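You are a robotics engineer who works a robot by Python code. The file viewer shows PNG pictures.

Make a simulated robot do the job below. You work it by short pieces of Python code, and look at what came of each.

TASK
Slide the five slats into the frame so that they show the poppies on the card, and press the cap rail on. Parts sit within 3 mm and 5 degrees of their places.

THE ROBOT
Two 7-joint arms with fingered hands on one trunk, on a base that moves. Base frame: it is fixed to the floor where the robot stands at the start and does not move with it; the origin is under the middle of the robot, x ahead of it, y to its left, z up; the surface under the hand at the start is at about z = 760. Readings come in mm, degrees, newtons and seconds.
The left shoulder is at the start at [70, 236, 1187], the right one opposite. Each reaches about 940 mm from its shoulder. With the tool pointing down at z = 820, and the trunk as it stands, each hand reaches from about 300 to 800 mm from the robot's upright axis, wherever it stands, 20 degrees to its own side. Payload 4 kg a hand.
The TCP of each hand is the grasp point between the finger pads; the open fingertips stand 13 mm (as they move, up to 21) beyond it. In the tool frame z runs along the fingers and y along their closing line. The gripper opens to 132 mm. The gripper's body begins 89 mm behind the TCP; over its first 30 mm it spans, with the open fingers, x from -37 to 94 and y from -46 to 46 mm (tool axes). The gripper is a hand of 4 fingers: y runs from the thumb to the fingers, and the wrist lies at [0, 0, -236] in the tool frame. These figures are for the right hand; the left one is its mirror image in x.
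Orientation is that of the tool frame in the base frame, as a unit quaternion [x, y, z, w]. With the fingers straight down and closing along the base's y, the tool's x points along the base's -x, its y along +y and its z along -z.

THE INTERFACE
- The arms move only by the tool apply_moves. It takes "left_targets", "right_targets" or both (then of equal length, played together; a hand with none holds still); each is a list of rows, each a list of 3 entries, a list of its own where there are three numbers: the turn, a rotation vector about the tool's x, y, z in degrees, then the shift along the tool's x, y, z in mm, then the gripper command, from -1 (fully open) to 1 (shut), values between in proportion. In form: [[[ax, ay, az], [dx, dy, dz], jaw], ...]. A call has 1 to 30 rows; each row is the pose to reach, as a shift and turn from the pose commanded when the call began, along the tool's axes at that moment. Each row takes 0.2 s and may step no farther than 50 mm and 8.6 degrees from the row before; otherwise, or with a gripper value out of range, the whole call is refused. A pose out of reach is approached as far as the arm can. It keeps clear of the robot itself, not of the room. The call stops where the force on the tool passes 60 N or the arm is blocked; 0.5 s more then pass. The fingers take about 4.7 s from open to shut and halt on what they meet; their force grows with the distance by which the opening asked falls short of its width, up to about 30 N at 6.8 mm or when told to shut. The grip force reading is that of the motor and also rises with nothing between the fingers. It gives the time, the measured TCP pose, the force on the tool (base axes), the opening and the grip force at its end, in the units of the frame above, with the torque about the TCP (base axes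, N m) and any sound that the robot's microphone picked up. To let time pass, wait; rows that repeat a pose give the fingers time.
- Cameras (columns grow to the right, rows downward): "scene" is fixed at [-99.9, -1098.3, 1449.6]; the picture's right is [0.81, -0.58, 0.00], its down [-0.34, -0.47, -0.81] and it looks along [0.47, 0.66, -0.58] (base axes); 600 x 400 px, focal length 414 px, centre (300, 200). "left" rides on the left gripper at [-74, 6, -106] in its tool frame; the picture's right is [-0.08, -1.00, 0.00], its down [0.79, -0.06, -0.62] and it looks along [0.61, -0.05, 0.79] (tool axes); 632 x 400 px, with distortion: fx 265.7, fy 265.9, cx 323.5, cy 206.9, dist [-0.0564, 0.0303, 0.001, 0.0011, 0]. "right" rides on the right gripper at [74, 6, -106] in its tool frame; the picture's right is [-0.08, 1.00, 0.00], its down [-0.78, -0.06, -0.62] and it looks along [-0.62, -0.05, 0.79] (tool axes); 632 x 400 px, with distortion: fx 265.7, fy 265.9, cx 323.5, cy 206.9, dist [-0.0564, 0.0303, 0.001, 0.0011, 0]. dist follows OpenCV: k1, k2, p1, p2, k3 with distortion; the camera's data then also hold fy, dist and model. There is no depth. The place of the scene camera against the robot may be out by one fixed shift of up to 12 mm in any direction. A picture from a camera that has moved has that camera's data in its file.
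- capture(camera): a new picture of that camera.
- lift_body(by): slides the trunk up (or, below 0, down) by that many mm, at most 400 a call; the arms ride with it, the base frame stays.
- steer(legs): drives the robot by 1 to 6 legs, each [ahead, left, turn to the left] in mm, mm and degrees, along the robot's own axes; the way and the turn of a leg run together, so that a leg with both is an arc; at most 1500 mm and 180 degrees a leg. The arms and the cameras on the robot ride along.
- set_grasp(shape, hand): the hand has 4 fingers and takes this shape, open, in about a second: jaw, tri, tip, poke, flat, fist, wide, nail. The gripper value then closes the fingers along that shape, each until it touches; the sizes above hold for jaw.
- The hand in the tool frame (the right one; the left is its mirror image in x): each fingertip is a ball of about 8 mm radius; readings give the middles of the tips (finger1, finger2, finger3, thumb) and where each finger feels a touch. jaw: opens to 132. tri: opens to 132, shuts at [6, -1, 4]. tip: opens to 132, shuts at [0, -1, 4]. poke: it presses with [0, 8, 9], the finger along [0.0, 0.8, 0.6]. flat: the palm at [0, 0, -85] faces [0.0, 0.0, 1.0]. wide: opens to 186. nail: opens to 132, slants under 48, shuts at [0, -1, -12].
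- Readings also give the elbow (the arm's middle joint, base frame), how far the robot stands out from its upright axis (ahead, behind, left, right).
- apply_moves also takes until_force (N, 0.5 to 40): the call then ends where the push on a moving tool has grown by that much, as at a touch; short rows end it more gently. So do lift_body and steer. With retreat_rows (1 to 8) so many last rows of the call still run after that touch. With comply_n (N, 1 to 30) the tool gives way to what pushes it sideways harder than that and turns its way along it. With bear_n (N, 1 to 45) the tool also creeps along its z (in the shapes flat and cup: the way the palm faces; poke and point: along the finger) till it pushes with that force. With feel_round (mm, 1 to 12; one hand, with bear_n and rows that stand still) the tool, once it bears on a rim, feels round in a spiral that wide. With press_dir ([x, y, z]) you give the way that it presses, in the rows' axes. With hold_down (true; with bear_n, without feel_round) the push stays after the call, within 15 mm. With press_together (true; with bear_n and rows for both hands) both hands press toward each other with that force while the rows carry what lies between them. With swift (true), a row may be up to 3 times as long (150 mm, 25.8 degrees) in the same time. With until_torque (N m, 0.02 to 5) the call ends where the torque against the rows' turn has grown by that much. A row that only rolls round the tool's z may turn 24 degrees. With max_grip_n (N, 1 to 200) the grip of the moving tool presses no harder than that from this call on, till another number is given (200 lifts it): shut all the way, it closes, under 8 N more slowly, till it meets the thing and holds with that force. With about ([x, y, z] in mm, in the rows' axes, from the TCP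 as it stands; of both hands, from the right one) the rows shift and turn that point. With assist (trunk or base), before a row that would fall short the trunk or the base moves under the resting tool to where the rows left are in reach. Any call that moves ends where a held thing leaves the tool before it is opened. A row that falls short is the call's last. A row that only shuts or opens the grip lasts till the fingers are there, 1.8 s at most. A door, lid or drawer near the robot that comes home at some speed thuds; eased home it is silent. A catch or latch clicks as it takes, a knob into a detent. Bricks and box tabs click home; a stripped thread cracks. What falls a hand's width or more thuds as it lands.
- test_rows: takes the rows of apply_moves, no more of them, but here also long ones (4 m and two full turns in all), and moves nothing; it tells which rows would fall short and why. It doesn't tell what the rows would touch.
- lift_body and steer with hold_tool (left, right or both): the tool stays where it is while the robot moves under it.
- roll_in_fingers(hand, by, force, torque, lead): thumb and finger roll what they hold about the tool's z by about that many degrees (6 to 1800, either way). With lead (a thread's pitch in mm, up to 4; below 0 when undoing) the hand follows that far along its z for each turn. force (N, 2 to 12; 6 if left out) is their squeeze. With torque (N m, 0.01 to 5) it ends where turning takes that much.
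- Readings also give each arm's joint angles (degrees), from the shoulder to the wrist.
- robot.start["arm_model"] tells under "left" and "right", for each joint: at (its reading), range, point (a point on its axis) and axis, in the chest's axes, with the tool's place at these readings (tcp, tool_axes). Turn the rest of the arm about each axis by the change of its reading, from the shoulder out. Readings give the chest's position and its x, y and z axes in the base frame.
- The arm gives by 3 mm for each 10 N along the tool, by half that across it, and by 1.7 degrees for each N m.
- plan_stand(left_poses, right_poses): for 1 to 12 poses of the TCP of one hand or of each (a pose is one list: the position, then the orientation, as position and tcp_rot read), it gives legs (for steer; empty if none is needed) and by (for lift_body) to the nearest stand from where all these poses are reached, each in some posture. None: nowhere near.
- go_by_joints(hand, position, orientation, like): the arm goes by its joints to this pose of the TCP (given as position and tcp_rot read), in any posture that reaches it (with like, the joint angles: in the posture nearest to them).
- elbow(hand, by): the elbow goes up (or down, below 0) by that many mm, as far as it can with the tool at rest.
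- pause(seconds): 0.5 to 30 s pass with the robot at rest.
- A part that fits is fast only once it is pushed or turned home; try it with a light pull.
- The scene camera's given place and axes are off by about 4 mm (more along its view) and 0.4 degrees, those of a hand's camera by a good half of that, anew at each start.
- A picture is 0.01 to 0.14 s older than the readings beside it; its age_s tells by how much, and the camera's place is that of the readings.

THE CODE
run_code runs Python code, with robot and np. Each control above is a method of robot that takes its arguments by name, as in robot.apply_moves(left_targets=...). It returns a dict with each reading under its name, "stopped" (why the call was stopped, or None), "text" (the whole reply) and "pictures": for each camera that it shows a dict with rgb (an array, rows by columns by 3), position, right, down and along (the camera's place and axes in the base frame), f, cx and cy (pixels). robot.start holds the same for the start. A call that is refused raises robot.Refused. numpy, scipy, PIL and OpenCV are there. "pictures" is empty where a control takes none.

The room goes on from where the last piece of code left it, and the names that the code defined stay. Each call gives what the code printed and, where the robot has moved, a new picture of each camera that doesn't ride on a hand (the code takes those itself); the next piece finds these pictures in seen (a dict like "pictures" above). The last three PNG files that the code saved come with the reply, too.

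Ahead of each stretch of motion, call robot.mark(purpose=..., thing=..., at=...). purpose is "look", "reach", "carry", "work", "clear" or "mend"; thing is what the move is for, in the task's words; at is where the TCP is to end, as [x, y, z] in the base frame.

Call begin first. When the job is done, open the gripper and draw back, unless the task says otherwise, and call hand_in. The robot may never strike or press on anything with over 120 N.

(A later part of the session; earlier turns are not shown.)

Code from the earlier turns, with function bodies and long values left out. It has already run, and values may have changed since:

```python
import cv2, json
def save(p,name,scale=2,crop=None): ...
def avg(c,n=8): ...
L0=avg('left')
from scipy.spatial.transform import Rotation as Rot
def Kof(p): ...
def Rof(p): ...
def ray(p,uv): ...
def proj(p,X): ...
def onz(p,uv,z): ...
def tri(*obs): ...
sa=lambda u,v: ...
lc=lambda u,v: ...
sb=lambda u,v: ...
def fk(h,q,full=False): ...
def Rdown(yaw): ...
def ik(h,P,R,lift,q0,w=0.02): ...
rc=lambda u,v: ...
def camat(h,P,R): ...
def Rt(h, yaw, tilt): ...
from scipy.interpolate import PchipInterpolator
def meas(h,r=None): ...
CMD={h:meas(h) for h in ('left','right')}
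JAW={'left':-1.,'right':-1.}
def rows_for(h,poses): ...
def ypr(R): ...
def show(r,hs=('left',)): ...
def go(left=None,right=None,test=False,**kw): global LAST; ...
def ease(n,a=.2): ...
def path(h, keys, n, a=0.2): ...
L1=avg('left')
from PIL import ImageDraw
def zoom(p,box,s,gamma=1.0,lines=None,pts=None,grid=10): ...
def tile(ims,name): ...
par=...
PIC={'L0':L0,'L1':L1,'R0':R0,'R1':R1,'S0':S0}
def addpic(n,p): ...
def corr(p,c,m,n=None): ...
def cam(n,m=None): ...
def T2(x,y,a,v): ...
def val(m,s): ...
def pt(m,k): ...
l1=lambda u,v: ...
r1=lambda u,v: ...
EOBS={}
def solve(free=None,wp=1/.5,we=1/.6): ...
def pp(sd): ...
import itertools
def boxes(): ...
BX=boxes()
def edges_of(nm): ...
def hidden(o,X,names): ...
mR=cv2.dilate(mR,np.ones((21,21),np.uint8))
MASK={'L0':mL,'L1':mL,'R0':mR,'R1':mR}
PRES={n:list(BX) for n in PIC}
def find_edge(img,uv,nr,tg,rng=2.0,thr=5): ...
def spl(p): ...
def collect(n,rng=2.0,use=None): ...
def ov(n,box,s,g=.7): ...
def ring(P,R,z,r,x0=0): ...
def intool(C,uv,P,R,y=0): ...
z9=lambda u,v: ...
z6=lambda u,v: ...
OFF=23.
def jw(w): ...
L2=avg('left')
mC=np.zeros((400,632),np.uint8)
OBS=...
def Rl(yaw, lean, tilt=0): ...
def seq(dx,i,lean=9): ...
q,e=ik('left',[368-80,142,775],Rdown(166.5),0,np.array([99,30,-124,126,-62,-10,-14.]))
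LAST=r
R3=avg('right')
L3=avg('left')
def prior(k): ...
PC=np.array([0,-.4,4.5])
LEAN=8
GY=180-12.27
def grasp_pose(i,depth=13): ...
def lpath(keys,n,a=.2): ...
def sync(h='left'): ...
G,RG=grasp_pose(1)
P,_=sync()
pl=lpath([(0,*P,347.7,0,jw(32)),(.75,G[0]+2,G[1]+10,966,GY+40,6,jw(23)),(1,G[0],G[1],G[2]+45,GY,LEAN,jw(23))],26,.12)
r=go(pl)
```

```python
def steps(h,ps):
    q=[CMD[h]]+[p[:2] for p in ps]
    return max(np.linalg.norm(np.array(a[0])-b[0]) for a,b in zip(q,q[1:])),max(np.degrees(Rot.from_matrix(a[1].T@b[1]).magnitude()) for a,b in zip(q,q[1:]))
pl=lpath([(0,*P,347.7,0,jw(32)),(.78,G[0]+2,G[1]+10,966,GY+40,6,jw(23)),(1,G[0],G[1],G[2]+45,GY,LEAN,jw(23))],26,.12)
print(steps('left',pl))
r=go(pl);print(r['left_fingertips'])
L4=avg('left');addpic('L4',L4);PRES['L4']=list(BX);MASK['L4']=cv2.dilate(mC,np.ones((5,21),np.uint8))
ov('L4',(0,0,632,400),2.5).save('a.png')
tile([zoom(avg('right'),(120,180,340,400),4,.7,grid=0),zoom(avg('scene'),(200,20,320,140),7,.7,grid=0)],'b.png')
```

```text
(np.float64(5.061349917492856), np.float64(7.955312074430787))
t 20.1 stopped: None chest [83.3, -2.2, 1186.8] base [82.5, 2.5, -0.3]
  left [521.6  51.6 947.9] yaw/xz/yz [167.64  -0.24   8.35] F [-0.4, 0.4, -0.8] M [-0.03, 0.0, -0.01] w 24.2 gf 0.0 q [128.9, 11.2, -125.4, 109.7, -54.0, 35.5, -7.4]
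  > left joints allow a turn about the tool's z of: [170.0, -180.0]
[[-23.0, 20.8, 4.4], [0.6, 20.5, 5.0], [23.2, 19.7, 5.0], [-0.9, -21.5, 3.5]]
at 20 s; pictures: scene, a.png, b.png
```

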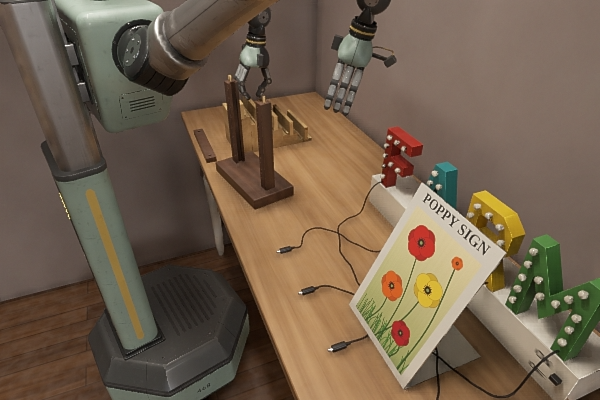

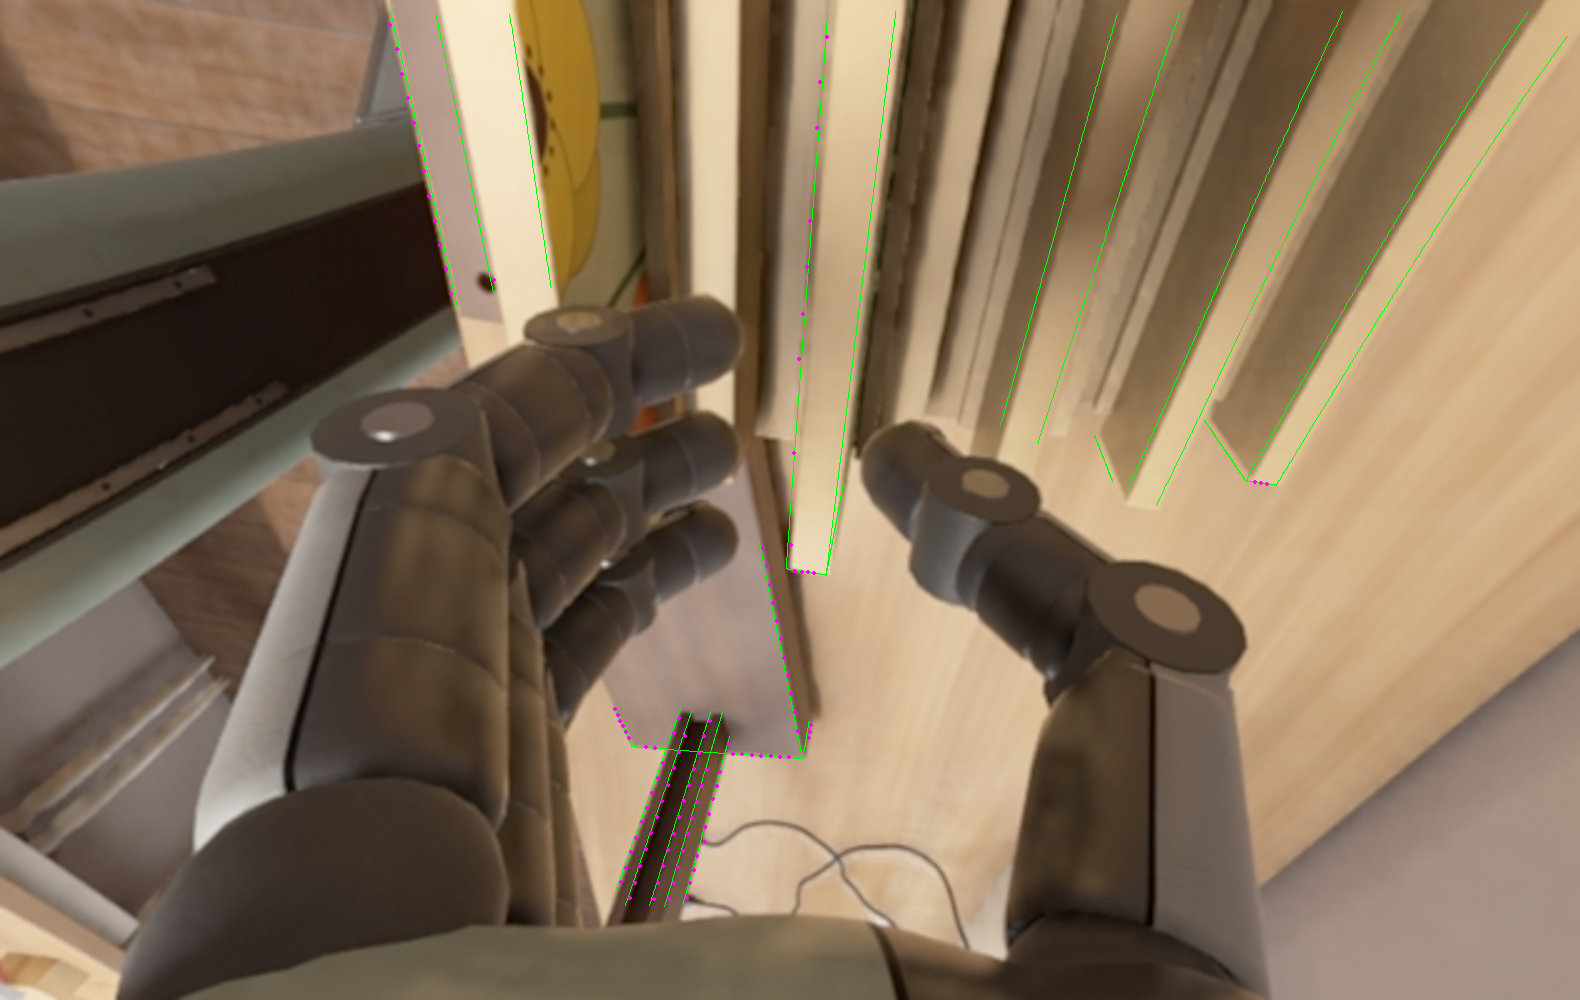

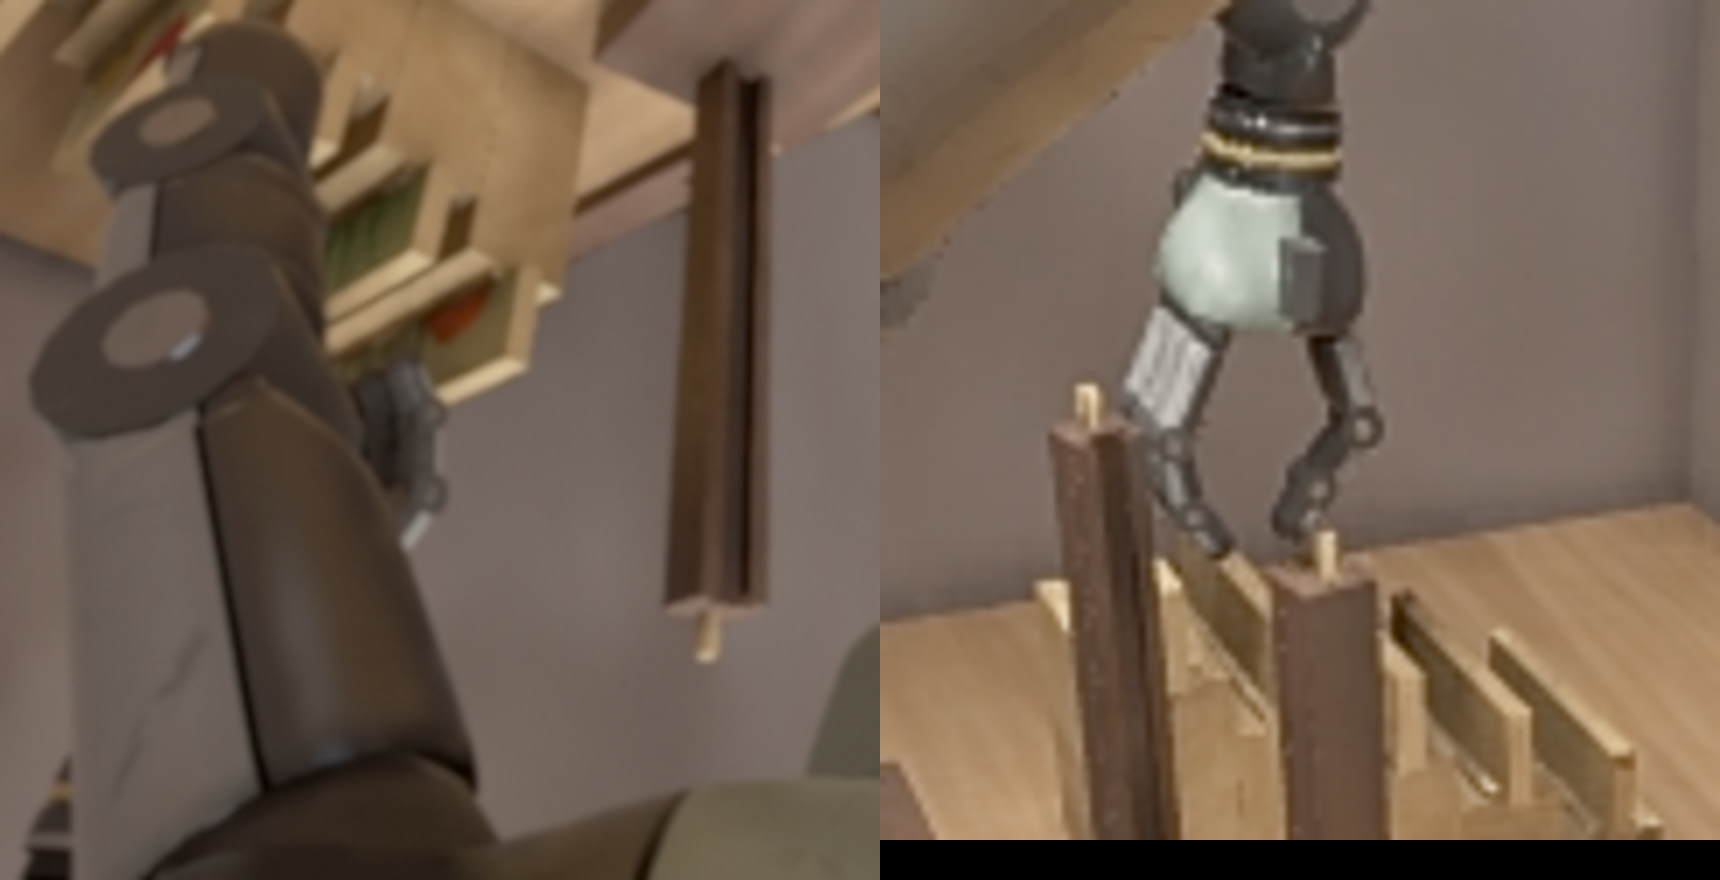

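```python
OBS+=[('L4',('s1',-1,-1,0),r1(790,572)),('L4',('s1',1,-1,0),r1(831,576)),('L4',('s3',1,-1,0),r1(1158,511)),('L4',('s3',-1,-1,0),r1(1127,504)),('L4',('s4',-1,-1,0),r1(1251,482)),('L4',('s4',1,-1,0),r1(1280,487))]
EOBS['L4']=[]
sd=solve(wp=1)
for rg in (3.5,1.5):
    collect('L4',rg);sd=solve(wp=1)
pp(sd)
for n in PIC: print(n,np.array([par[f'p{n}{k}'] for k in range(6)]))
im=ov('L4',(0,0,632,400),2.5);d=ImageDraw.Draw(im)
P,R=meas('left');C=corr(L4,'L',par)
for t in LAST['left_fingertips']:
    X=P+R@t;u=(proj(C,X)[0]+.5)*2.5;rr=2.5*266*8/((X-C['position'])@C['along']);d.ellipse([u[0]-rr,u[1]-rr,u[0]+rr,u[1]+rr],outline=(255,255,0))
im.save('a.png');print(R.T@(L4['position']-P),R.T@(C['position']-P))
```

```text
rms 0.545894020513604 1792
rms 0.5792558685758378 2031
rms 0.558469723316714 2033
fx=389.71±0.43  fy=-154.37±0.41  fa=-1.58±0.08  fzb=793.42±1.90  fzt=1046.67±1.89  bx=63.40±0.15  by=123.63±0.23  px=14.79±0.08  yo=102.84±0.20  yg=83.31±0.49  yi=76.59±0.17  gx=6.50±0.10  yd=94.28±0.48  zd=1062.43±1.96  tz=762.92±2.79  SL=164.77±0.30  ST=11.74±0.04  SH=48.62±0.60  rx=368.83±0.53  ry=143.37±0.55  ra=-13.77±0.13  rw=17.02±0.10  rl=113.40±0.37  rz=775.39±2.01  s0x=473.18±0.32  s0y=86.31±0.39  s0a=-12.55±0.11  s0z=940.40±1.87  s1x=526.96±0.30  s1y=74.21±0.34  s1a=-12.40±0.10  s1z=910.73±1.87  s2x=580.54±0.33  s2y=62.84±0.36  s2a=-12.45±0.11  s2z=880.32±1.88  s3x=634.28±0.36  s3y=51.18±0.36  s3a=-12.39±0.11  s3z=850.65±1.88  s4x=687.92±0.40  s4y=39.08±0.37  s4a=-12.31±0.10  s4z=820.60±1.88  cL0=1.39±0.32  cL1=1.73±1.16  cL2=0.82±1.55  cL3=-0.07±0.06  cL4=0.08±0.07  cL5=-0.06±0.07  cR0=-0.09±0.62  cR1=-1.85±1.39  cR2=-2.73±1.47  cR3=0.12±0.08  cR4=0.12±0.08  cR5=-0.05±0.07  cS0=-10.14±2.77  cS1=1.34±3.17  cS2=10.88±3.96  cS3=0.11±0.15  cS4=-0.12±0.14  cS5=-0.13±0.14
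L0 [-0.35  0.09 -1.52  0.    0.03 -0.01]
L1 [ 0.4   0.38 -0.31  0.01 -0.2   0.12]
R0 [ 0.23  0.18 -0.04  0.04 -0.02  0.04]
R1 [-0.31 -0.1   0.29  0.01  0.03 -0.02]
S0 [-0.02  0.    0.02  0.   -0.   -0.01]
L2 [-0.07 -0.44  0.39 -0.05  0.06 -0.03]
R3 [ 0.04 -0.13 -0.34 -0.03  0.01 -0.03]
L3 [ 0.61 -0.01  0.   -0.04  0.09 -0.03]
L4 [-0.3  -0.01  1.14  0.09 -0.07 -0.01]
[ -73.      6.   -104.54] [ -71.25    4.47 -104.97]
at 20 s; pictures: a.png
```

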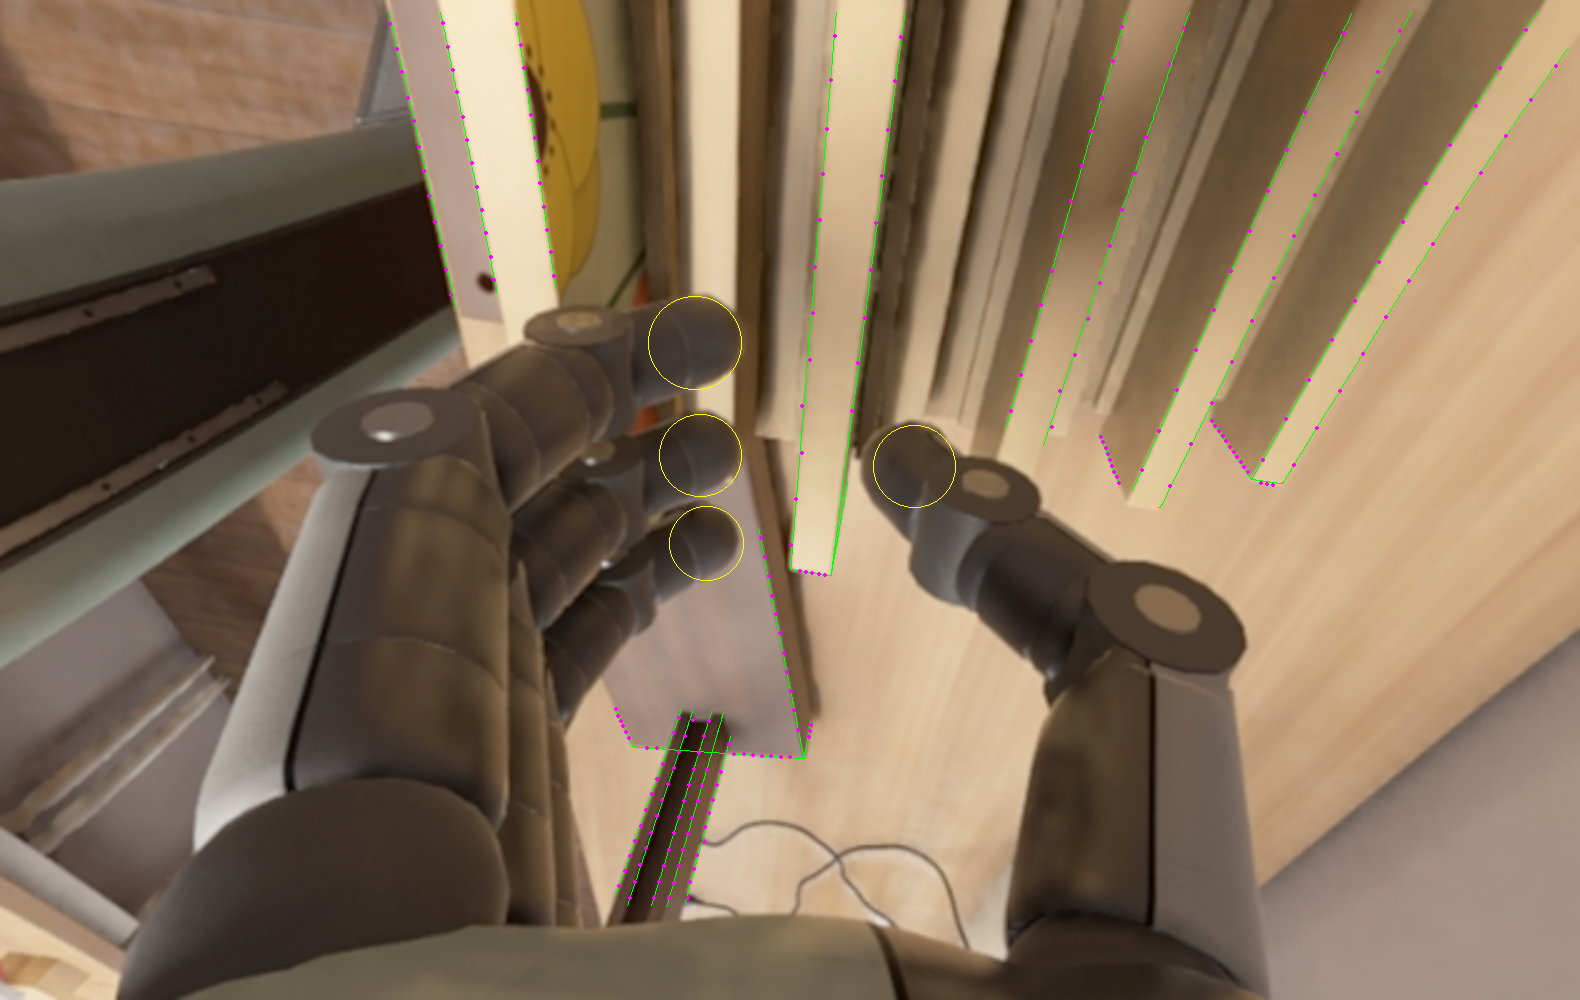

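```python
r=robot.capture(camera='left');print(r['text'][:600])
for nm,p,P,q in [('L0',L0,[459.0,160.5,1085.8],Rdown(90)),('L1',L1,[691.4,71.5,939.8],Rdown(111.9)),('L2',L2,[528.6,97.8,968.8],Rl(347.66,.22,.27)),('L3',L3,[528.3,98.2,968.7],Rl(347.66,.22,.27)),('L4',L4,*meas('left')),('R3',R3,*meas('right'))]:
    print(nm,q.T@(p['position']-np.array(P)),(Rof(p)@q).round(4).tolist())
print(ypr(Rl(347.66,.22,.27)))
```

```text
taken
L0 [ -70.7    6.  -104.1] [[-0.0771, -0.997, 0.0002], [0.7848, -0.0608, -0.6167], [0.615, -0.0474, 0.7871]]
L1 [ -73.34    6.3  -105.  ] [[-0.0738, -0.9972, 0.0038], [0.7857, -0.0605, -0.6158], [0.6144, -0.0424, 0.7879]]
L2 [ -73.63    4.54 -105.43] [[-0.078, -0.997, -0.001], [0.7838, -0.0607, -0.6182], [0.6162, -0.0489, 0.786]]
L3 [ -73.61    4.64 -105.33] [[-0.0781, -0.997, -0.0011], [0.7838, -0.0607, -0.6182], [0.6162, -0.049, 0.7861]]
L4 [ -73.      6.   -104.54] [[-0.0773, -0.9969, -0.0012], [0.784, -0.0601, -0.6178], [0.6159, -0.0487, 0.7864]]
R3 [  73.47    6.76 -104.01] [[-0.0776, 0.997, 0.001], [-0.7854, -0.0606, -0.616], [-0.6141, -0.0486, 0.7876]]
(np.float64(347.66), np.float64(0.2699980096174915), np.float64(0.22))
at 20 s; pictures: none, as the robot has not moved
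```

```python
def prior(k):
    if k[0]=='c' and len(k)==3:
        i=int(k[2]);return {'L':(2,.2),'R':(2,.2),'S':(8,.4)}[k[1]][i//3]
    if k[0]=='p' and k[1] in 'LRS': return (.8,.1)[int(k[-1])//3]
    return None
for n in PIC: collect(n,1.5,use=[k for k in BX if k[0]!='s'] if n=='S0' else None)
sd=solve(wp=1);pp(sd)
for n in PIC: print(n,np.array([par[f'p{n}{k}'] for k in range(6)]))
RM=np.array([[-0.0772,-0.997,0.0],[0.7846,-0.0606,-0.617],[0.6152,-0.0476,0.787]]);U,_,V=np.linalg.svd(RM);RM=U@V
PM=np.array([-73.7,5.8,-105.6])
def toolcam():
    p=dict(L0);p['position']=PM;p['right'],p['down'],p['along']=RM;return corr(p,'L',par)
def est_hand(n):
    C=cam(n);T=toolcam();R=Rof(C).T@Rof(T);return C['position']-R@T['position'],R
for n in ('L0','L1','L2','L3','L4'): P,R=est_hand(n);print(n,P,np.array(ypr(R)))
GY=180+np.mean([par[f's{i}a'] for i in range(5)])
G,RG=grasp_pose(1);print(G,GY)
```

```text
rms 0.5485996469651112 2038
fx=389.70±0.59  fy=-154.57±0.58  fa=-1.55±0.10  fzb=793.46±2.01  fzt=1046.82±1.96  bx=63.47±0.18  by=123.69±0.30  px=14.80±0.08  yo=102.87±0.25  yg=83.34±0.50  yi=76.62±0.20  gx=6.50±0.10  yd=94.24±0.50  zd=1062.54±2.02  tz=762.90±2.89  SL=164.78±0.39  ST=11.74±0.05  SH=48.61±0.60  rx=368.69±0.70  ry=143.28±0.72  ra=-13.72±0.14  rw=17.09±0.12  rl=113.45±0.42  rz=775.35±2.13  s0x=473.14±0.48  s0y=86.23±0.53  s0a=-12.52±0.12  s0z=940.55±1.96  s1x=526.89±0.45  s1y=74.16±0.46  s1a=-12.36±0.11  s1z=910.89±1.95  s2x=580.42±0.47  s2y=62.77±0.49  s2a=-12.42±0.13  s2z=880.48±1.96  s3x=634.16±0.50  s3y=51.13±0.50  s3a=-12.36±0.12  s3z=850.77±1.97  s4x=687.84±0.55  s4y=39.08±0.51  s4a=-12.28±0.12  s4z=820.72±1.98  cL0=1.39±0.48  cL1=1.83±1.25  cL2=0.78±1.59  cL3=-0.08±0.07  cL4=0.06±0.09  cL5=-0.03±0.09  cR0=-0.07±0.80  cR1=-1.75±1.49  cR2=-2.92±1.61  cR3=0.11±0.08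  cR4=0.11±0.10  cR5=-0.03±0.09  cS0=-9.68±3.07  cS1=1.23±3.31  cS2=10.09±4.43  cS3=0.11±0.16  cS4=-0.11±0.16  cS5=-0.10±0.15
L0 [-0.37  0.13 -1.63  0.02  0.03 -0.01]
L1 [ 0.38  0.57 -0.38 -0.   -0.2   0.13]
R0 [ 0.41  0.28 -0.04  0.05  0.01  0.07]
R1 [-0.44 -0.2   0.27  0.    0.01 -0.02]
S0 [-0.06  0.01  0.06  0.01 -0.01 -0.01]
L2 [ 0.03 -0.45  0.51 -0.06  0.08 -0.03]
R3 [ 0.01 -0.29 -0.6  -0.02  0.   -0.04]
L3 [ 0.74 -0.    0.08 -0.07  0.12 -0.04]
L4 [-0.47  0.02  1.24  0.11 -0.08 -0.02]
L0 [ 456.86  161.23 1085.67] [89.97  0.01  0.03]
L1 [690.91  71.67 939.73] [111.93  -0.08   0.15]
L2 [527.37  98.14 967.98] [347.64   0.29   0.21]
L3 [526.54  98.69 968.38] [347.61   0.28   0.23]
L4 [520.71  49.97 946.13] [167.69  -0.09   8.2 ]
[522.18  51.64 902.4 ] 167.6097207907034
at 20 s; pictures: none, as the robot has not moved
```

```python
def lin(h,P1,R1,j,n,a=.3):
    P0,R0_=CMD[h];rv=Rot.from_matrix(R0_.T@R1).as_rotvec()
    return [(P0+(np.array(P1)-P0)*s,R0_@Rot.from_rotvec(rv*s).as_matrix(),j) for s in ease(n,a)]
def down(h,P1,R1,j,n,a=.3,k=.4):
    # sideways error is taken out over the first part of the way
    P0,R0_=CMD[h];rv=Rot.from_matrix(R0_.T@R1).as_rotvec();out=[]
    for s in ease(n,a):
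        u=min(1,s/k);out.append((P0+(np.array(P1)-P0)*[u,u,s],R0_@Rot.from_rotvec(rv*u).as_matrix(),j))
    return out
CMD['left']=est_hand('L4')
robot.mark(purpose='reach',thing='bottom slat (grass)',at=G.round(1).tolist())
r=go(down('left',G,RG,JAW['left'],9),until_force=5)
if r['stopped'] is None:
    r=go([(G,RG,1)]*3,max_grip_n=20);print(r['left_fingertips'])
L5=avg('left');addpic('L5',L5);PRES['L5']=list(BX);MASK['L5']=cv2.dilate(mC,np.ones((5,37),np.uint8))
ov('L5',(0,0,632,400),2.5).save('a.png')
tile([zoom(avg('right'),(120,180,340,400),4,.7,grid=0),zoom(avg('scene'),(200,20,320,140),7,.7,grid=0)],'b.png')
```

```text
t 22.7 stopped: None chest [83.2, -2.4, 1186.7] base [82.5, 2.5, -0.3]
  left [522.3  52.2 904.1] yaw/xz/yz [167.72  -0.06   7.75] F [0.0, 0.2, 1.0] M [0.0, -0.03, -0.05] w 24.2 gf 0.0 q [124.6, 10.2, -128.1, 109.8, -51.1, 30.0, -6.8]
  > left joints allow a turn about the tool's z of: [170.0, -190.0]
t 24.2 stopped: None chest [83.2, -2.3, 1186.7] base [82.5, 2.5, -0.3]
  left [522.4  51.8 903.7] yaw/xz/yz [167.72  -0.06   7.75] F [0.4, -0.2, 0.5] M [-0.03, 0.01, -0.01] w 7.2 gf 19.6 q [124.5, 10.1, -128.1, 109.7, -51.1, 30.0, -6.8]
  > left_mean force: [0.05, -0.24, 0.25]
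  > left_touch: [[-23.0, 5.2, 3.3], [0.2, 4.8, 3.4], [23.7, 4.5, 4.2], [-0.3, -6.8, 4.4]]
  > right_mean force: [0.01, 0.17, 0.02]
  > left joints allow a turn about the tool's z of: [170.0, -190.0]
[[-23.4, 11.0, 4.8], [0.5, 10.9, 5.1], [22.3, 10.8, 4.3], [-0.1, -13.1, 3.3]]
at 24 s; pictures: scene, a.png, b.png
```

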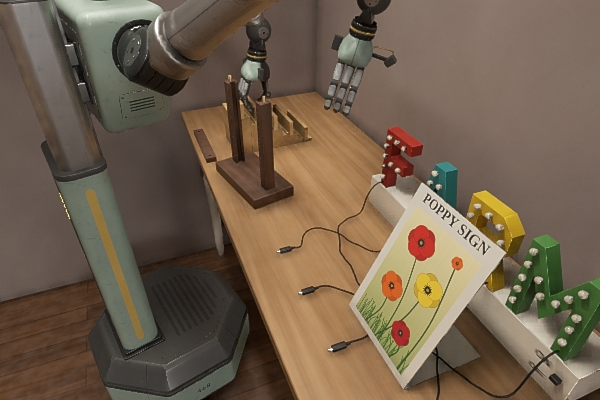

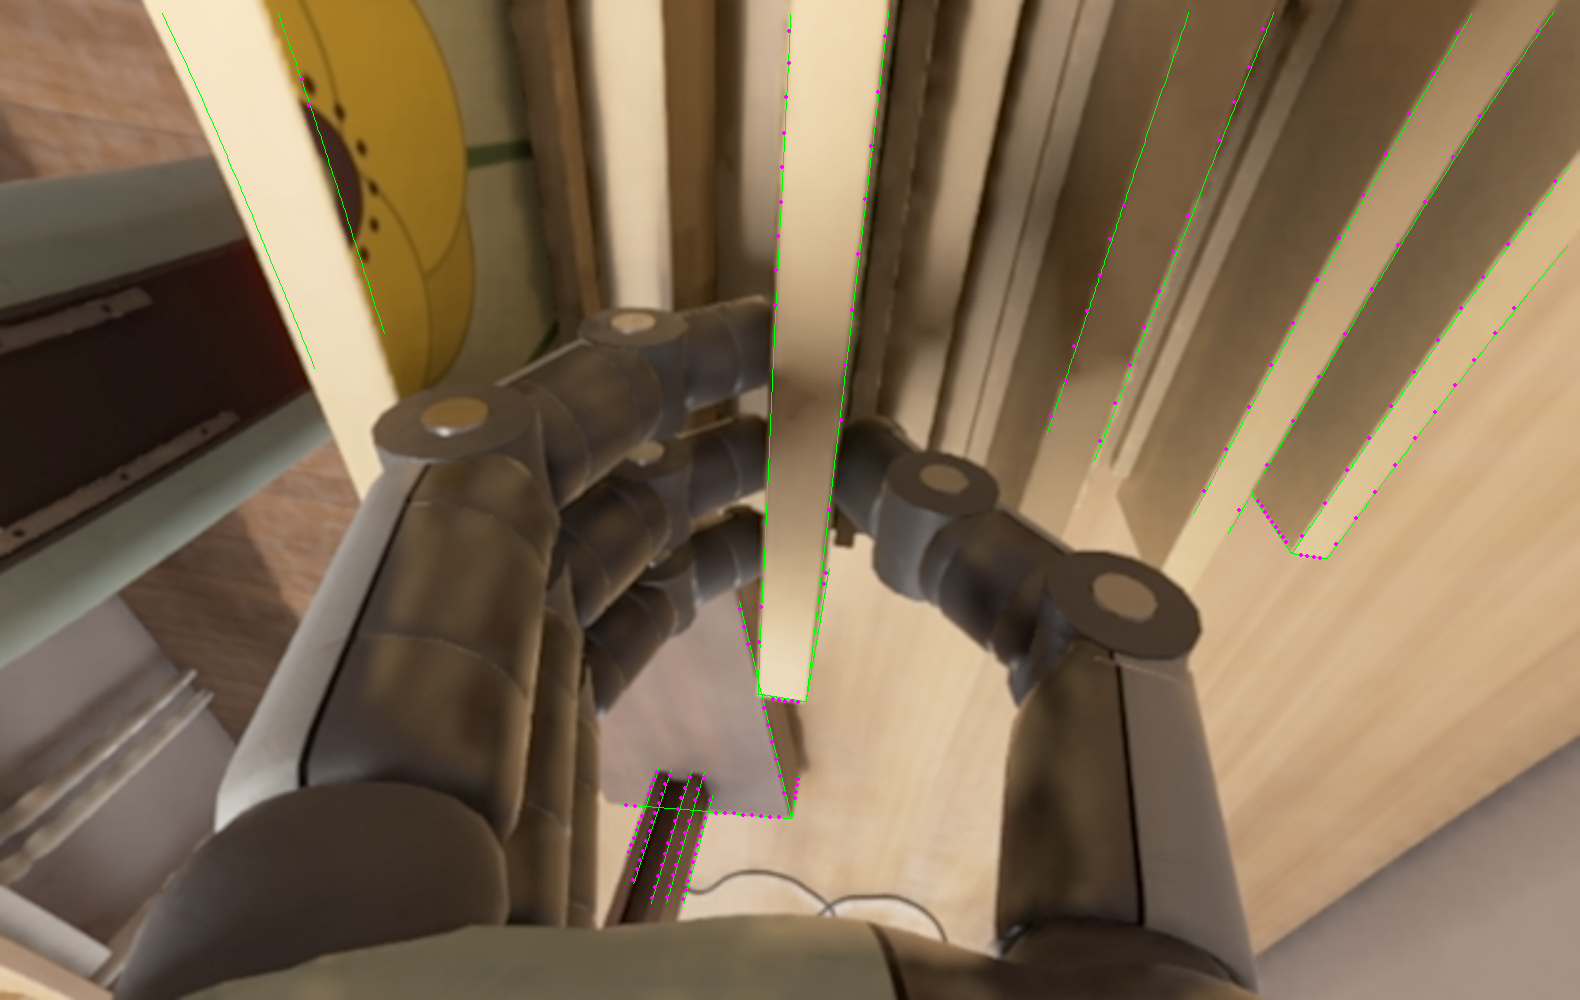

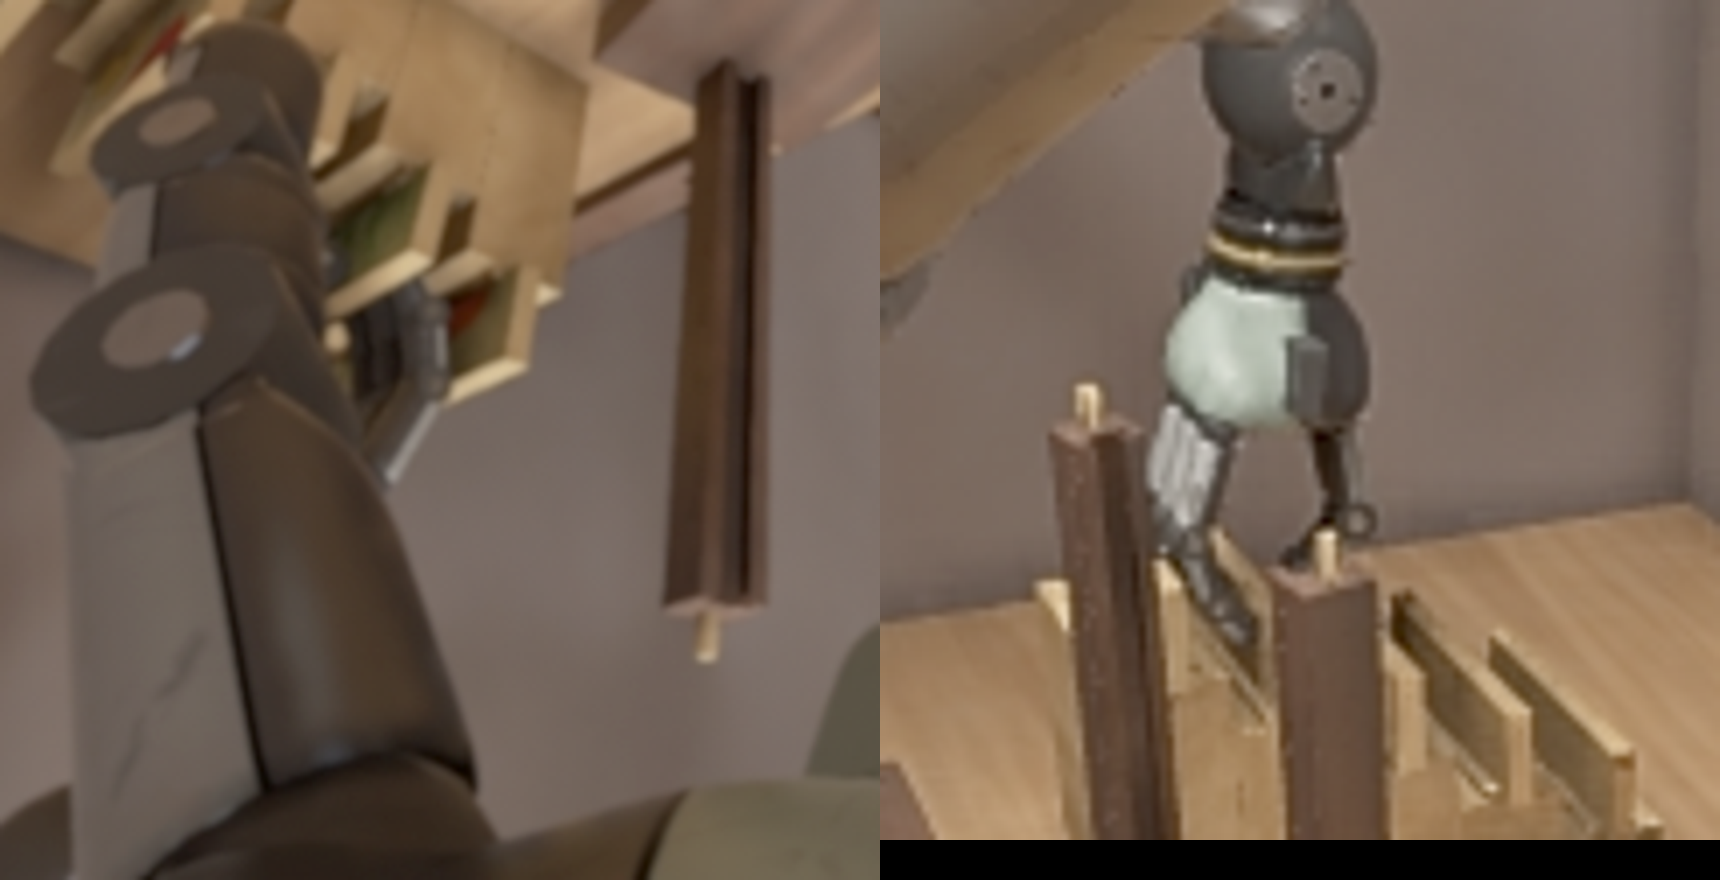

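```python
EOBS['L5']=[]
def place_pose(zbot,depth=12,lean=LEAN):
    R=Rl(par['fa'],lean);return np.array([par['fx'],par['fy'],zbot+50-depth])+OFF*R[:,0]-R@PC,R
Hv,RH=place_pose(par['fzt']+10);print(Hv)
def carry(G,Hv,zclear,lean0,lean1,n=34):
    # rise out of the rack, then one arc with the half turn, ending on the way down
    top=Hv[2]+24;fa=par['fa'];out=[]
    s0=min(.2,max(.07,(zclear-G[2])/600));
    K=np.array([(0,*G),(s0,G[0],G[1],zclear),(s0+.3,G[0]+.22*(Hv[0]-G[0]),G[1]+.2*(Hv[1]-G[1]),top-12),(.88,Hv[0]+4,Hv[1]+4,top),(1,*Hv)])
    f=PchipInterpolator(K[:,0],K[:,1:]);t=np.linspace(0,1,1001)
    v=np.clip(np.minimum(t-s0*.8,.96-t)/.1,0,1);u=np.cumsum(v)/v.sum()
    for s in ease(n,.08):
        w=np.interp(s,t,u);out.append((f(s),Rl(GY+(fa-GY)*w,lean0+(lean1-lean0)*w),1))
    return out
pl=carry(G+[0,0,16],Hv,G[2]+95,LEAN,LEAN,30)
for P,R,_ in pl: print(P.round(0),round(ypr(R)[0]))
print(steps('left',pl));go(pl,test=True)
```

```text
[ 390.1  -131.58 1099.33]
[522.  52. 923.] 168
[522.  52. 938.] 168
[522.  52. 961.] 168
[522.  52. 982.] 168
[ 522.   52. 1000.] 166
[ 521.   51. 1018.] 162
[ 519.   48. 1036.] 155
[ 516.   44. 1054.] 147
[ 512.   40. 1071.] 139
[ 508.   34. 1085.] 131
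[ 503.   28. 1098.] 123
[ 499.   22. 1106.] 115
[ 494.   16. 1111.] 106
[ 488.    8. 1113.] 98
[ 481.   -2. 1115.] 90
[ 472.  -14. 1116.] 82
[ 463.  -28. 1118.] 74
[ 453.  -43. 1119.] 66
[ 442.  -58. 1120.] 58
[ 432.  -74. 1121.] 50
[ 422.  -88. 1122.] 42
[ 413. -101. 1122.] 33
[ 406. -112. 1123.] 25
[ 399. -121. 1123.] 17
[ 395. -126. 1123.] 9
[ 393. -129. 1122.] 3
[ 392. -130. 1116.] 359
[ 390. -131. 1107.] 358
[ 390. -132. 1101.] 358
[ 390. -132. 1099.] 358
(np.float64(22.250965879857404), np.float64(8.121594059716957))
every row is in reach
left fingertips at the last pose, as now bent (base frame): [[401.0, -154.0, 1098.0], [402.0, -131.0, 1098.0], [402.0, -108.0, 1098.0], [378.0, -131.0, 1096.0]]
at 24 s; pictures: scene
```

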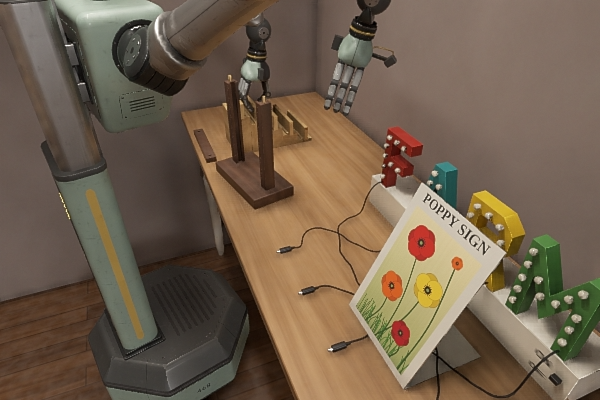

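```python
pl=carry(G,Hv,G[2]+95,LEAN,LEAN,30);print(steps('left',pl))
robot.mark(purpose='carry',thing='bottom slat (grass)',at=place_pose(par['fzb'])[0].round(1).tolist())
r=go(pl);print(r['left_fingertips'])
L6=avg('left');R6=avg('right');S6=avg('scene')
save(L6,'a.png',2.5)
tile([zoom(R6,(260,270,430,400),6,.7,grid=0),zoom(S6,(200,0,300,120),7,.7,grid=0)],'b.png')
```

```text
(np.float64(22.605183807219305), np.float64(8.357858614181465))
t 30.5 stopped: None chest [82.5, -2.4, 1186.8] base [82.5, 2.5, -0.3]
  left [ 389.  -130.9 1101.8] yaw/xz/yz [358.47  -0.13   8.03] F [0.4, -0.3, -0.1] M [0.02, -0.03, 0.0] w 6.9 gf 20.1 q [153.9, -5.9, -99.7, 110.7, -49.2, 44.6, -142.3]
  > left_touch: [[-23.5, 5.7, 5.7], [0.5, 5.6, 5.6], [22.7, 5.1, 3.5], [0.5, -7.0, 4.6]]
  > left joints allow a turn about the tool's z of: [40.0, -320.0]
[[-23.4, 11.0, 4.8], [0.5, 10.9, 5.1], [22.3, 10.8, 4.3], [-0.1, -13.1, 3.3]]
at 31 s; pictures: scene, a.png, b.png
```

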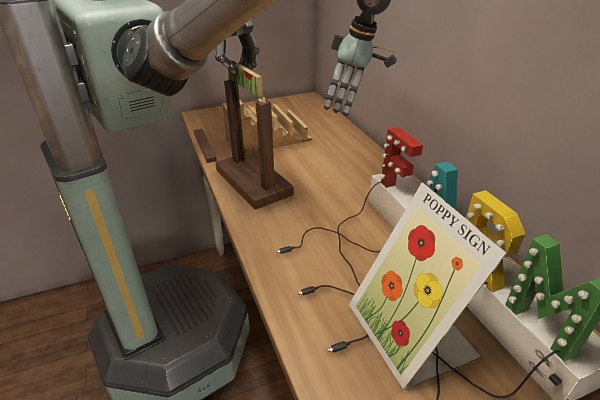

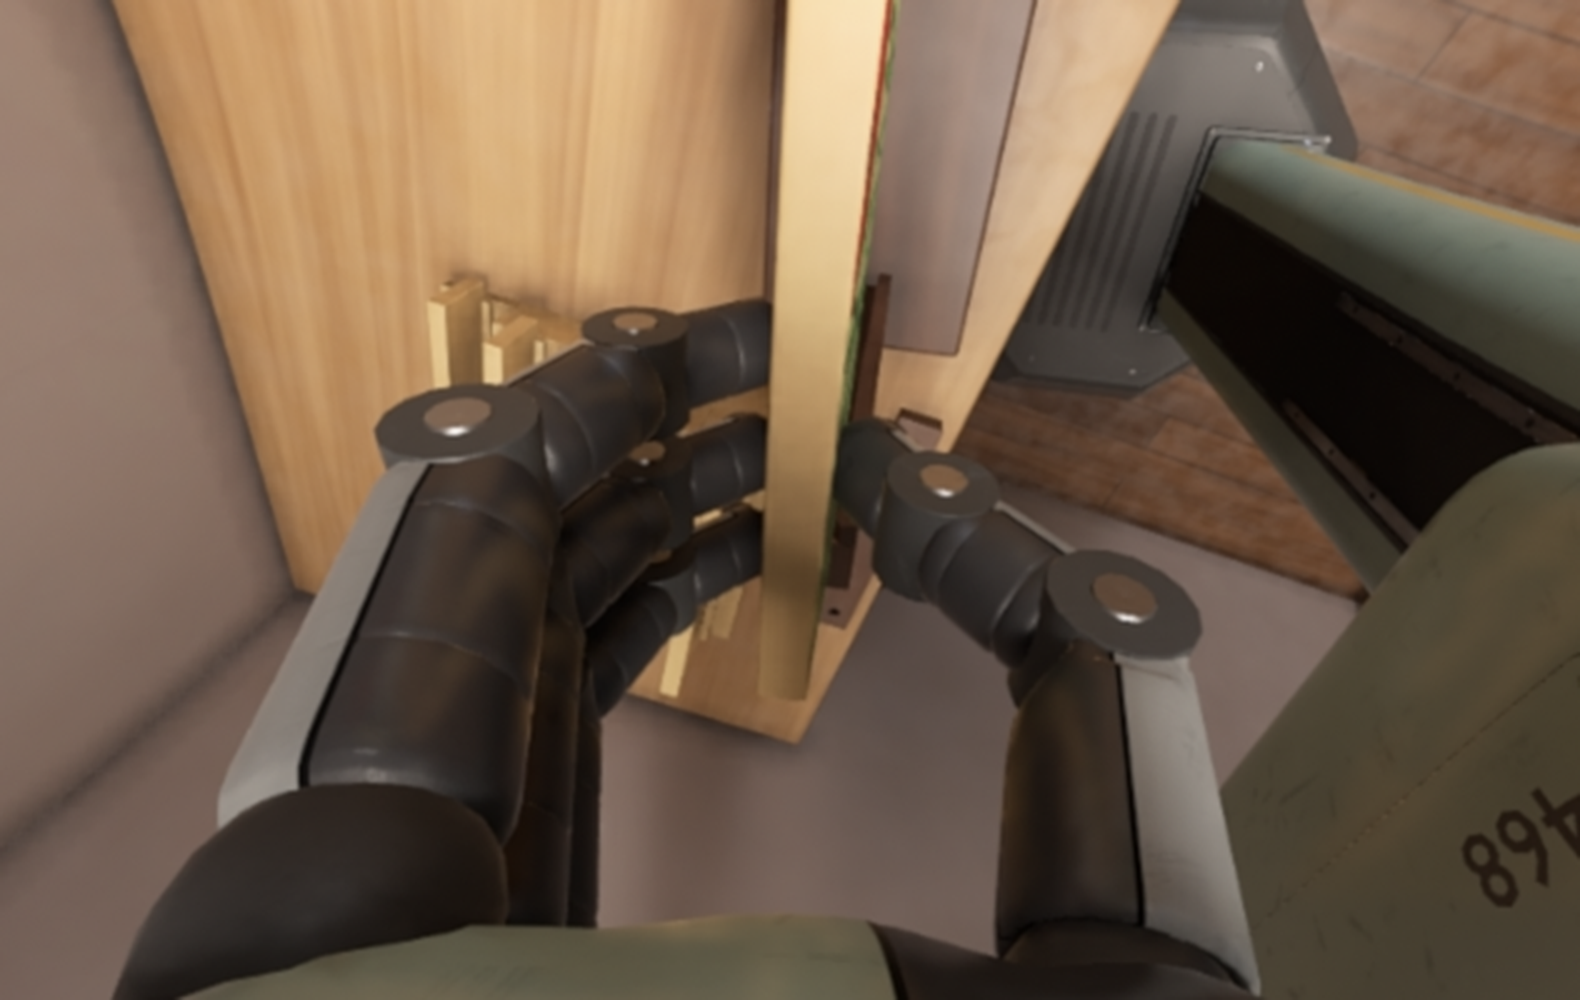

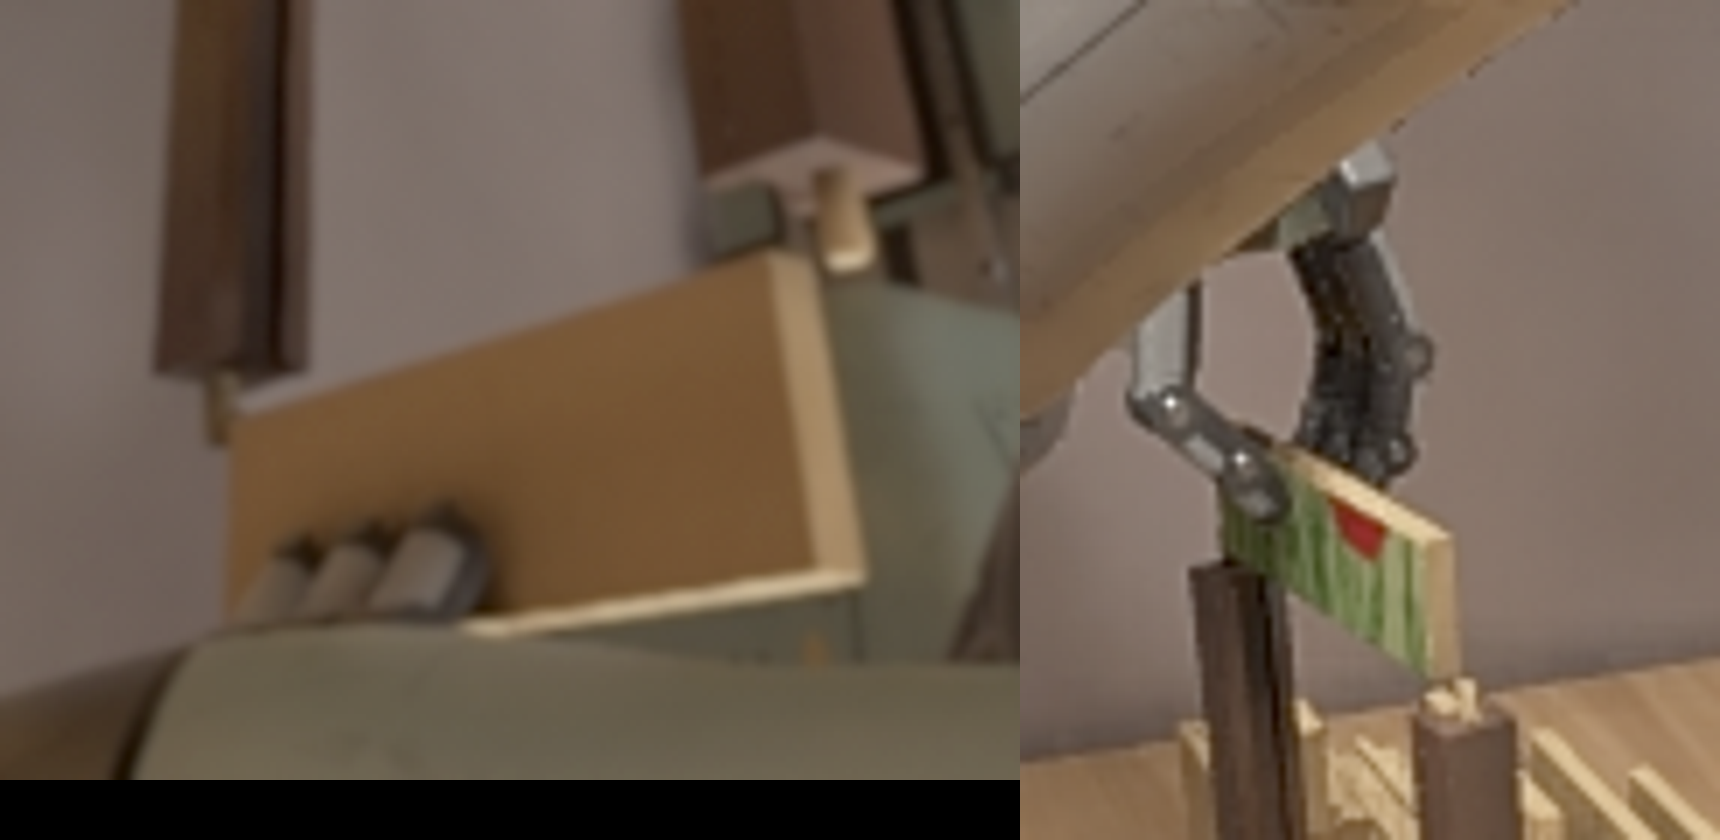

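```python
_pt0=pt
def hR(m,s): return Rot.from_euler('ZYX',[m[s+'a'],m[s+'b'],m[s+'c']],degrees=True).as_matrix()
def pt(m,k):
    if k[0][0]=='h':
        s=k[0];return np.array([m[s+'x'],m[s+'y'],m[s+'z']])+hR(m,s)@[k[1]*m['ST']/2,k[2]*m['SL']/2,(1-k[3])*m['SH']]
    return _pt0(m,k)
def edges_of(nm):
    b=BX[nm];E=[]
    for ax in range(3):
        o=[i for i in range(3) if i!=ax]
        for i,j in itertools.product((0,1),(0,1)):
            a=[0]*3;c=[0]*3;a[o[0]]=c[o[0]]=i;a[o[1]]=c[o[1]]=j;c[ax]=1
            if ax!=2 and a[2]==0 and nm[0]!='h': continue
            A=(b[0],)+tuple(b[1+k][a[k]] for k in range(3));C=(b[0],)+tuple(b[1+k][c[k]] for k in range(3))
            if nm[:2] in('fl','po') and 'yg' in A[2] and 'yg' in C[2]:
                if nm[:2]=='po' and ax==0: E.append((('f','-gx',A[2],'fzt'),('f','gx',A[2],'fzt')))
                continue
            if nm[:2]=='fl' and ax==1 and 'gx' in A[1]: continue
            E.append((A,C))
    return E
def addheld(s,z):
    BX[s]=(s,(-1,1),(-1,1),(1,0));par.update({s+'x':par['fx'],s+'y':par['fy'],s+'z':z,s+'a':par['fa'],s+'b':0.,s+'c':0.})
FRAME=['base','postP','fl1P','fl2P','postN','fl1N','fl2N']
addheld('h1',1059)
for n,p in (('L6',L6),('R6',R6),('S6',S6)):
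    addpic(n,p);PRES[n]=FRAME+['h1']+(['rail','s0','s2','s3','s4'] if n[0]=='L' else [])
mG=np.zeros((400,632),np.uint8)
cv2.fillPoly(mG,[np.int32(np.array([(765,285),(755,585),(700,640),(610,720),(610,915),(990,905),(1000,680),(865,590),(845,500),(850,410),(900,405),(1200,570),(1270,1000),(100,1000),(200,780),(360,420),(580,300)])/2.5)],1)
MASK['L6']=mG
mR2=np.zeros((400,632),np.uint8);mR2[:,:250]=1;mR2[:,432:]=1;mR2[372:]=1;mR2[350:,298:345]=1;MASK['R6']=mR2
z6r=lambda u,v:(260+u/6-.5,270+v/6-.5)
OBS+=[('R6',('h1',1,-1,1),z6r(768,253)),('R6',('h1',1,-1,0),z6r(815,570)),('R6',('h1',-1,-1,0),z6r(868,579)),('R6',('h1',1,1,1),z6r(231,417))]
def keysof(s,*ns): return [s+k for k in 'xyzabc']+[f'p{n}{k}' for n in ns for k in range(6)]
for n in ('L6','R6','S6'): collect(n,3)
sd=solve(keysof('h1','L6','R6','S6'),wp=1);pp(sd)
for it in range(2):
    for n in ('L6','R6','S6'): collect(n,1.5)
    sd=solve(wp=1)
pp(sd)
def rel(s):
    Rf=Rot.from_euler('z',par['fa'],degrees=True).as_matrix();c=np.array([par['fx'],par['fy'],par['fzt']])
    print(s,'bottom centre in frame',Rf.T@(np.array([par[s+k] for k in 'xyz'])-c),'dyaw',round(par[s+'a']-par['fa'],2),'roll',round(par[s+'b'],2),'pitch',round(par[s+'c'],2))
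rel('h1');P,R=est_hand('L6');print(P,np.array(ypr(R)))
ov('L6',(150,0,450,320),3.5).save('a.png');ov('R6',(275,270,425,385),10).save('b.png')
```

```text
rms 0.7633286547976523 2393
h1x=388.65±0.28  h1y=-153.34±0.31  h1z=1058.88±0.27  h1a=-1.33±0.11  h1b=-1.47±0.29  h1c=0.10±0.21
rms 0.5546459718101568 2530
rms 0.5574767951923817 2529
fx=390.00±0.56  fy=-154.52±0.52  fa=-1.55±0.09  fzb=794.65±1.86  fzt=1047.40±1.82  bx=63.58±0.16  by=123.68±0.28  px=14.80±0.07  yo=102.70±0.23  yg=83.18±0.50  yi=76.52±0.19  gx=6.48±0.09  yd=94.08±0.50  zd=1063.14±1.89  tz=764.12±2.81  SL=164.53±0.36  ST=11.74±0.04  SH=48.77±0.31  rx=369.13±0.64  ry=142.85±0.68  ra=-13.74±0.14  rw=17.01±0.11  rl=113.15±0.39  rz=776.58±1.95  s0x=473.33±0.45  s0y=86.00±0.50  s0a=-12.53±0.12  s0z=941.32±1.81  s1x=526.97±0.43  s1y=73.93±0.45  s1a=-12.35±0.11  s1z=911.64±1.81  s2x=580.45±0.46  s2y=62.62±0.48  s2a=-12.40±0.13  s2z=881.23±1.82  s3x=634.12±0.49  s3y=50.97±0.49  s3a=-12.34±0.12  s3z=851.54±1.82  s4x=687.71±0.54  s4y=39.01±0.51  s4a=-12.29±0.11  s4z=821.56±1.83  cL0=1.57±0.48  cL1=2.08±1.15  cL2=0.26±1.49  cL3=-0.05±0.06  cL4=0.06±0.08  cL5=-0.04±0.08  cR0=-0.50±0.84  cR1=-1.42±1.39  cR2=-3.16±1.50  cR3=0.14±0.08  cR4=0.07±0.09  cR5=-0.04±0.08  cS0=-8.57±2.63  cS1=0.19±2.86  cS2=11.39±3.48  cS3=0.11±0.13  cS4=-0.07±0.13  cS5=-0.10±0.11  h1x=388.76±0.69  h1y=-153.34±0.60  h1z=1059.29±1.84  h1a=-1.31±0.15  h1b=-0.99±0.54  h1c=0.09±0.19
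h1 bottom centre in frame [-1.27  1.15 11.89] dyaw 0.24 roll -0.99 pitch 0.09
[ 388.64 -131.03 1100.03] [358.56  -0.21   8.08]
at 31 s; pictures: a.png, b.png
```

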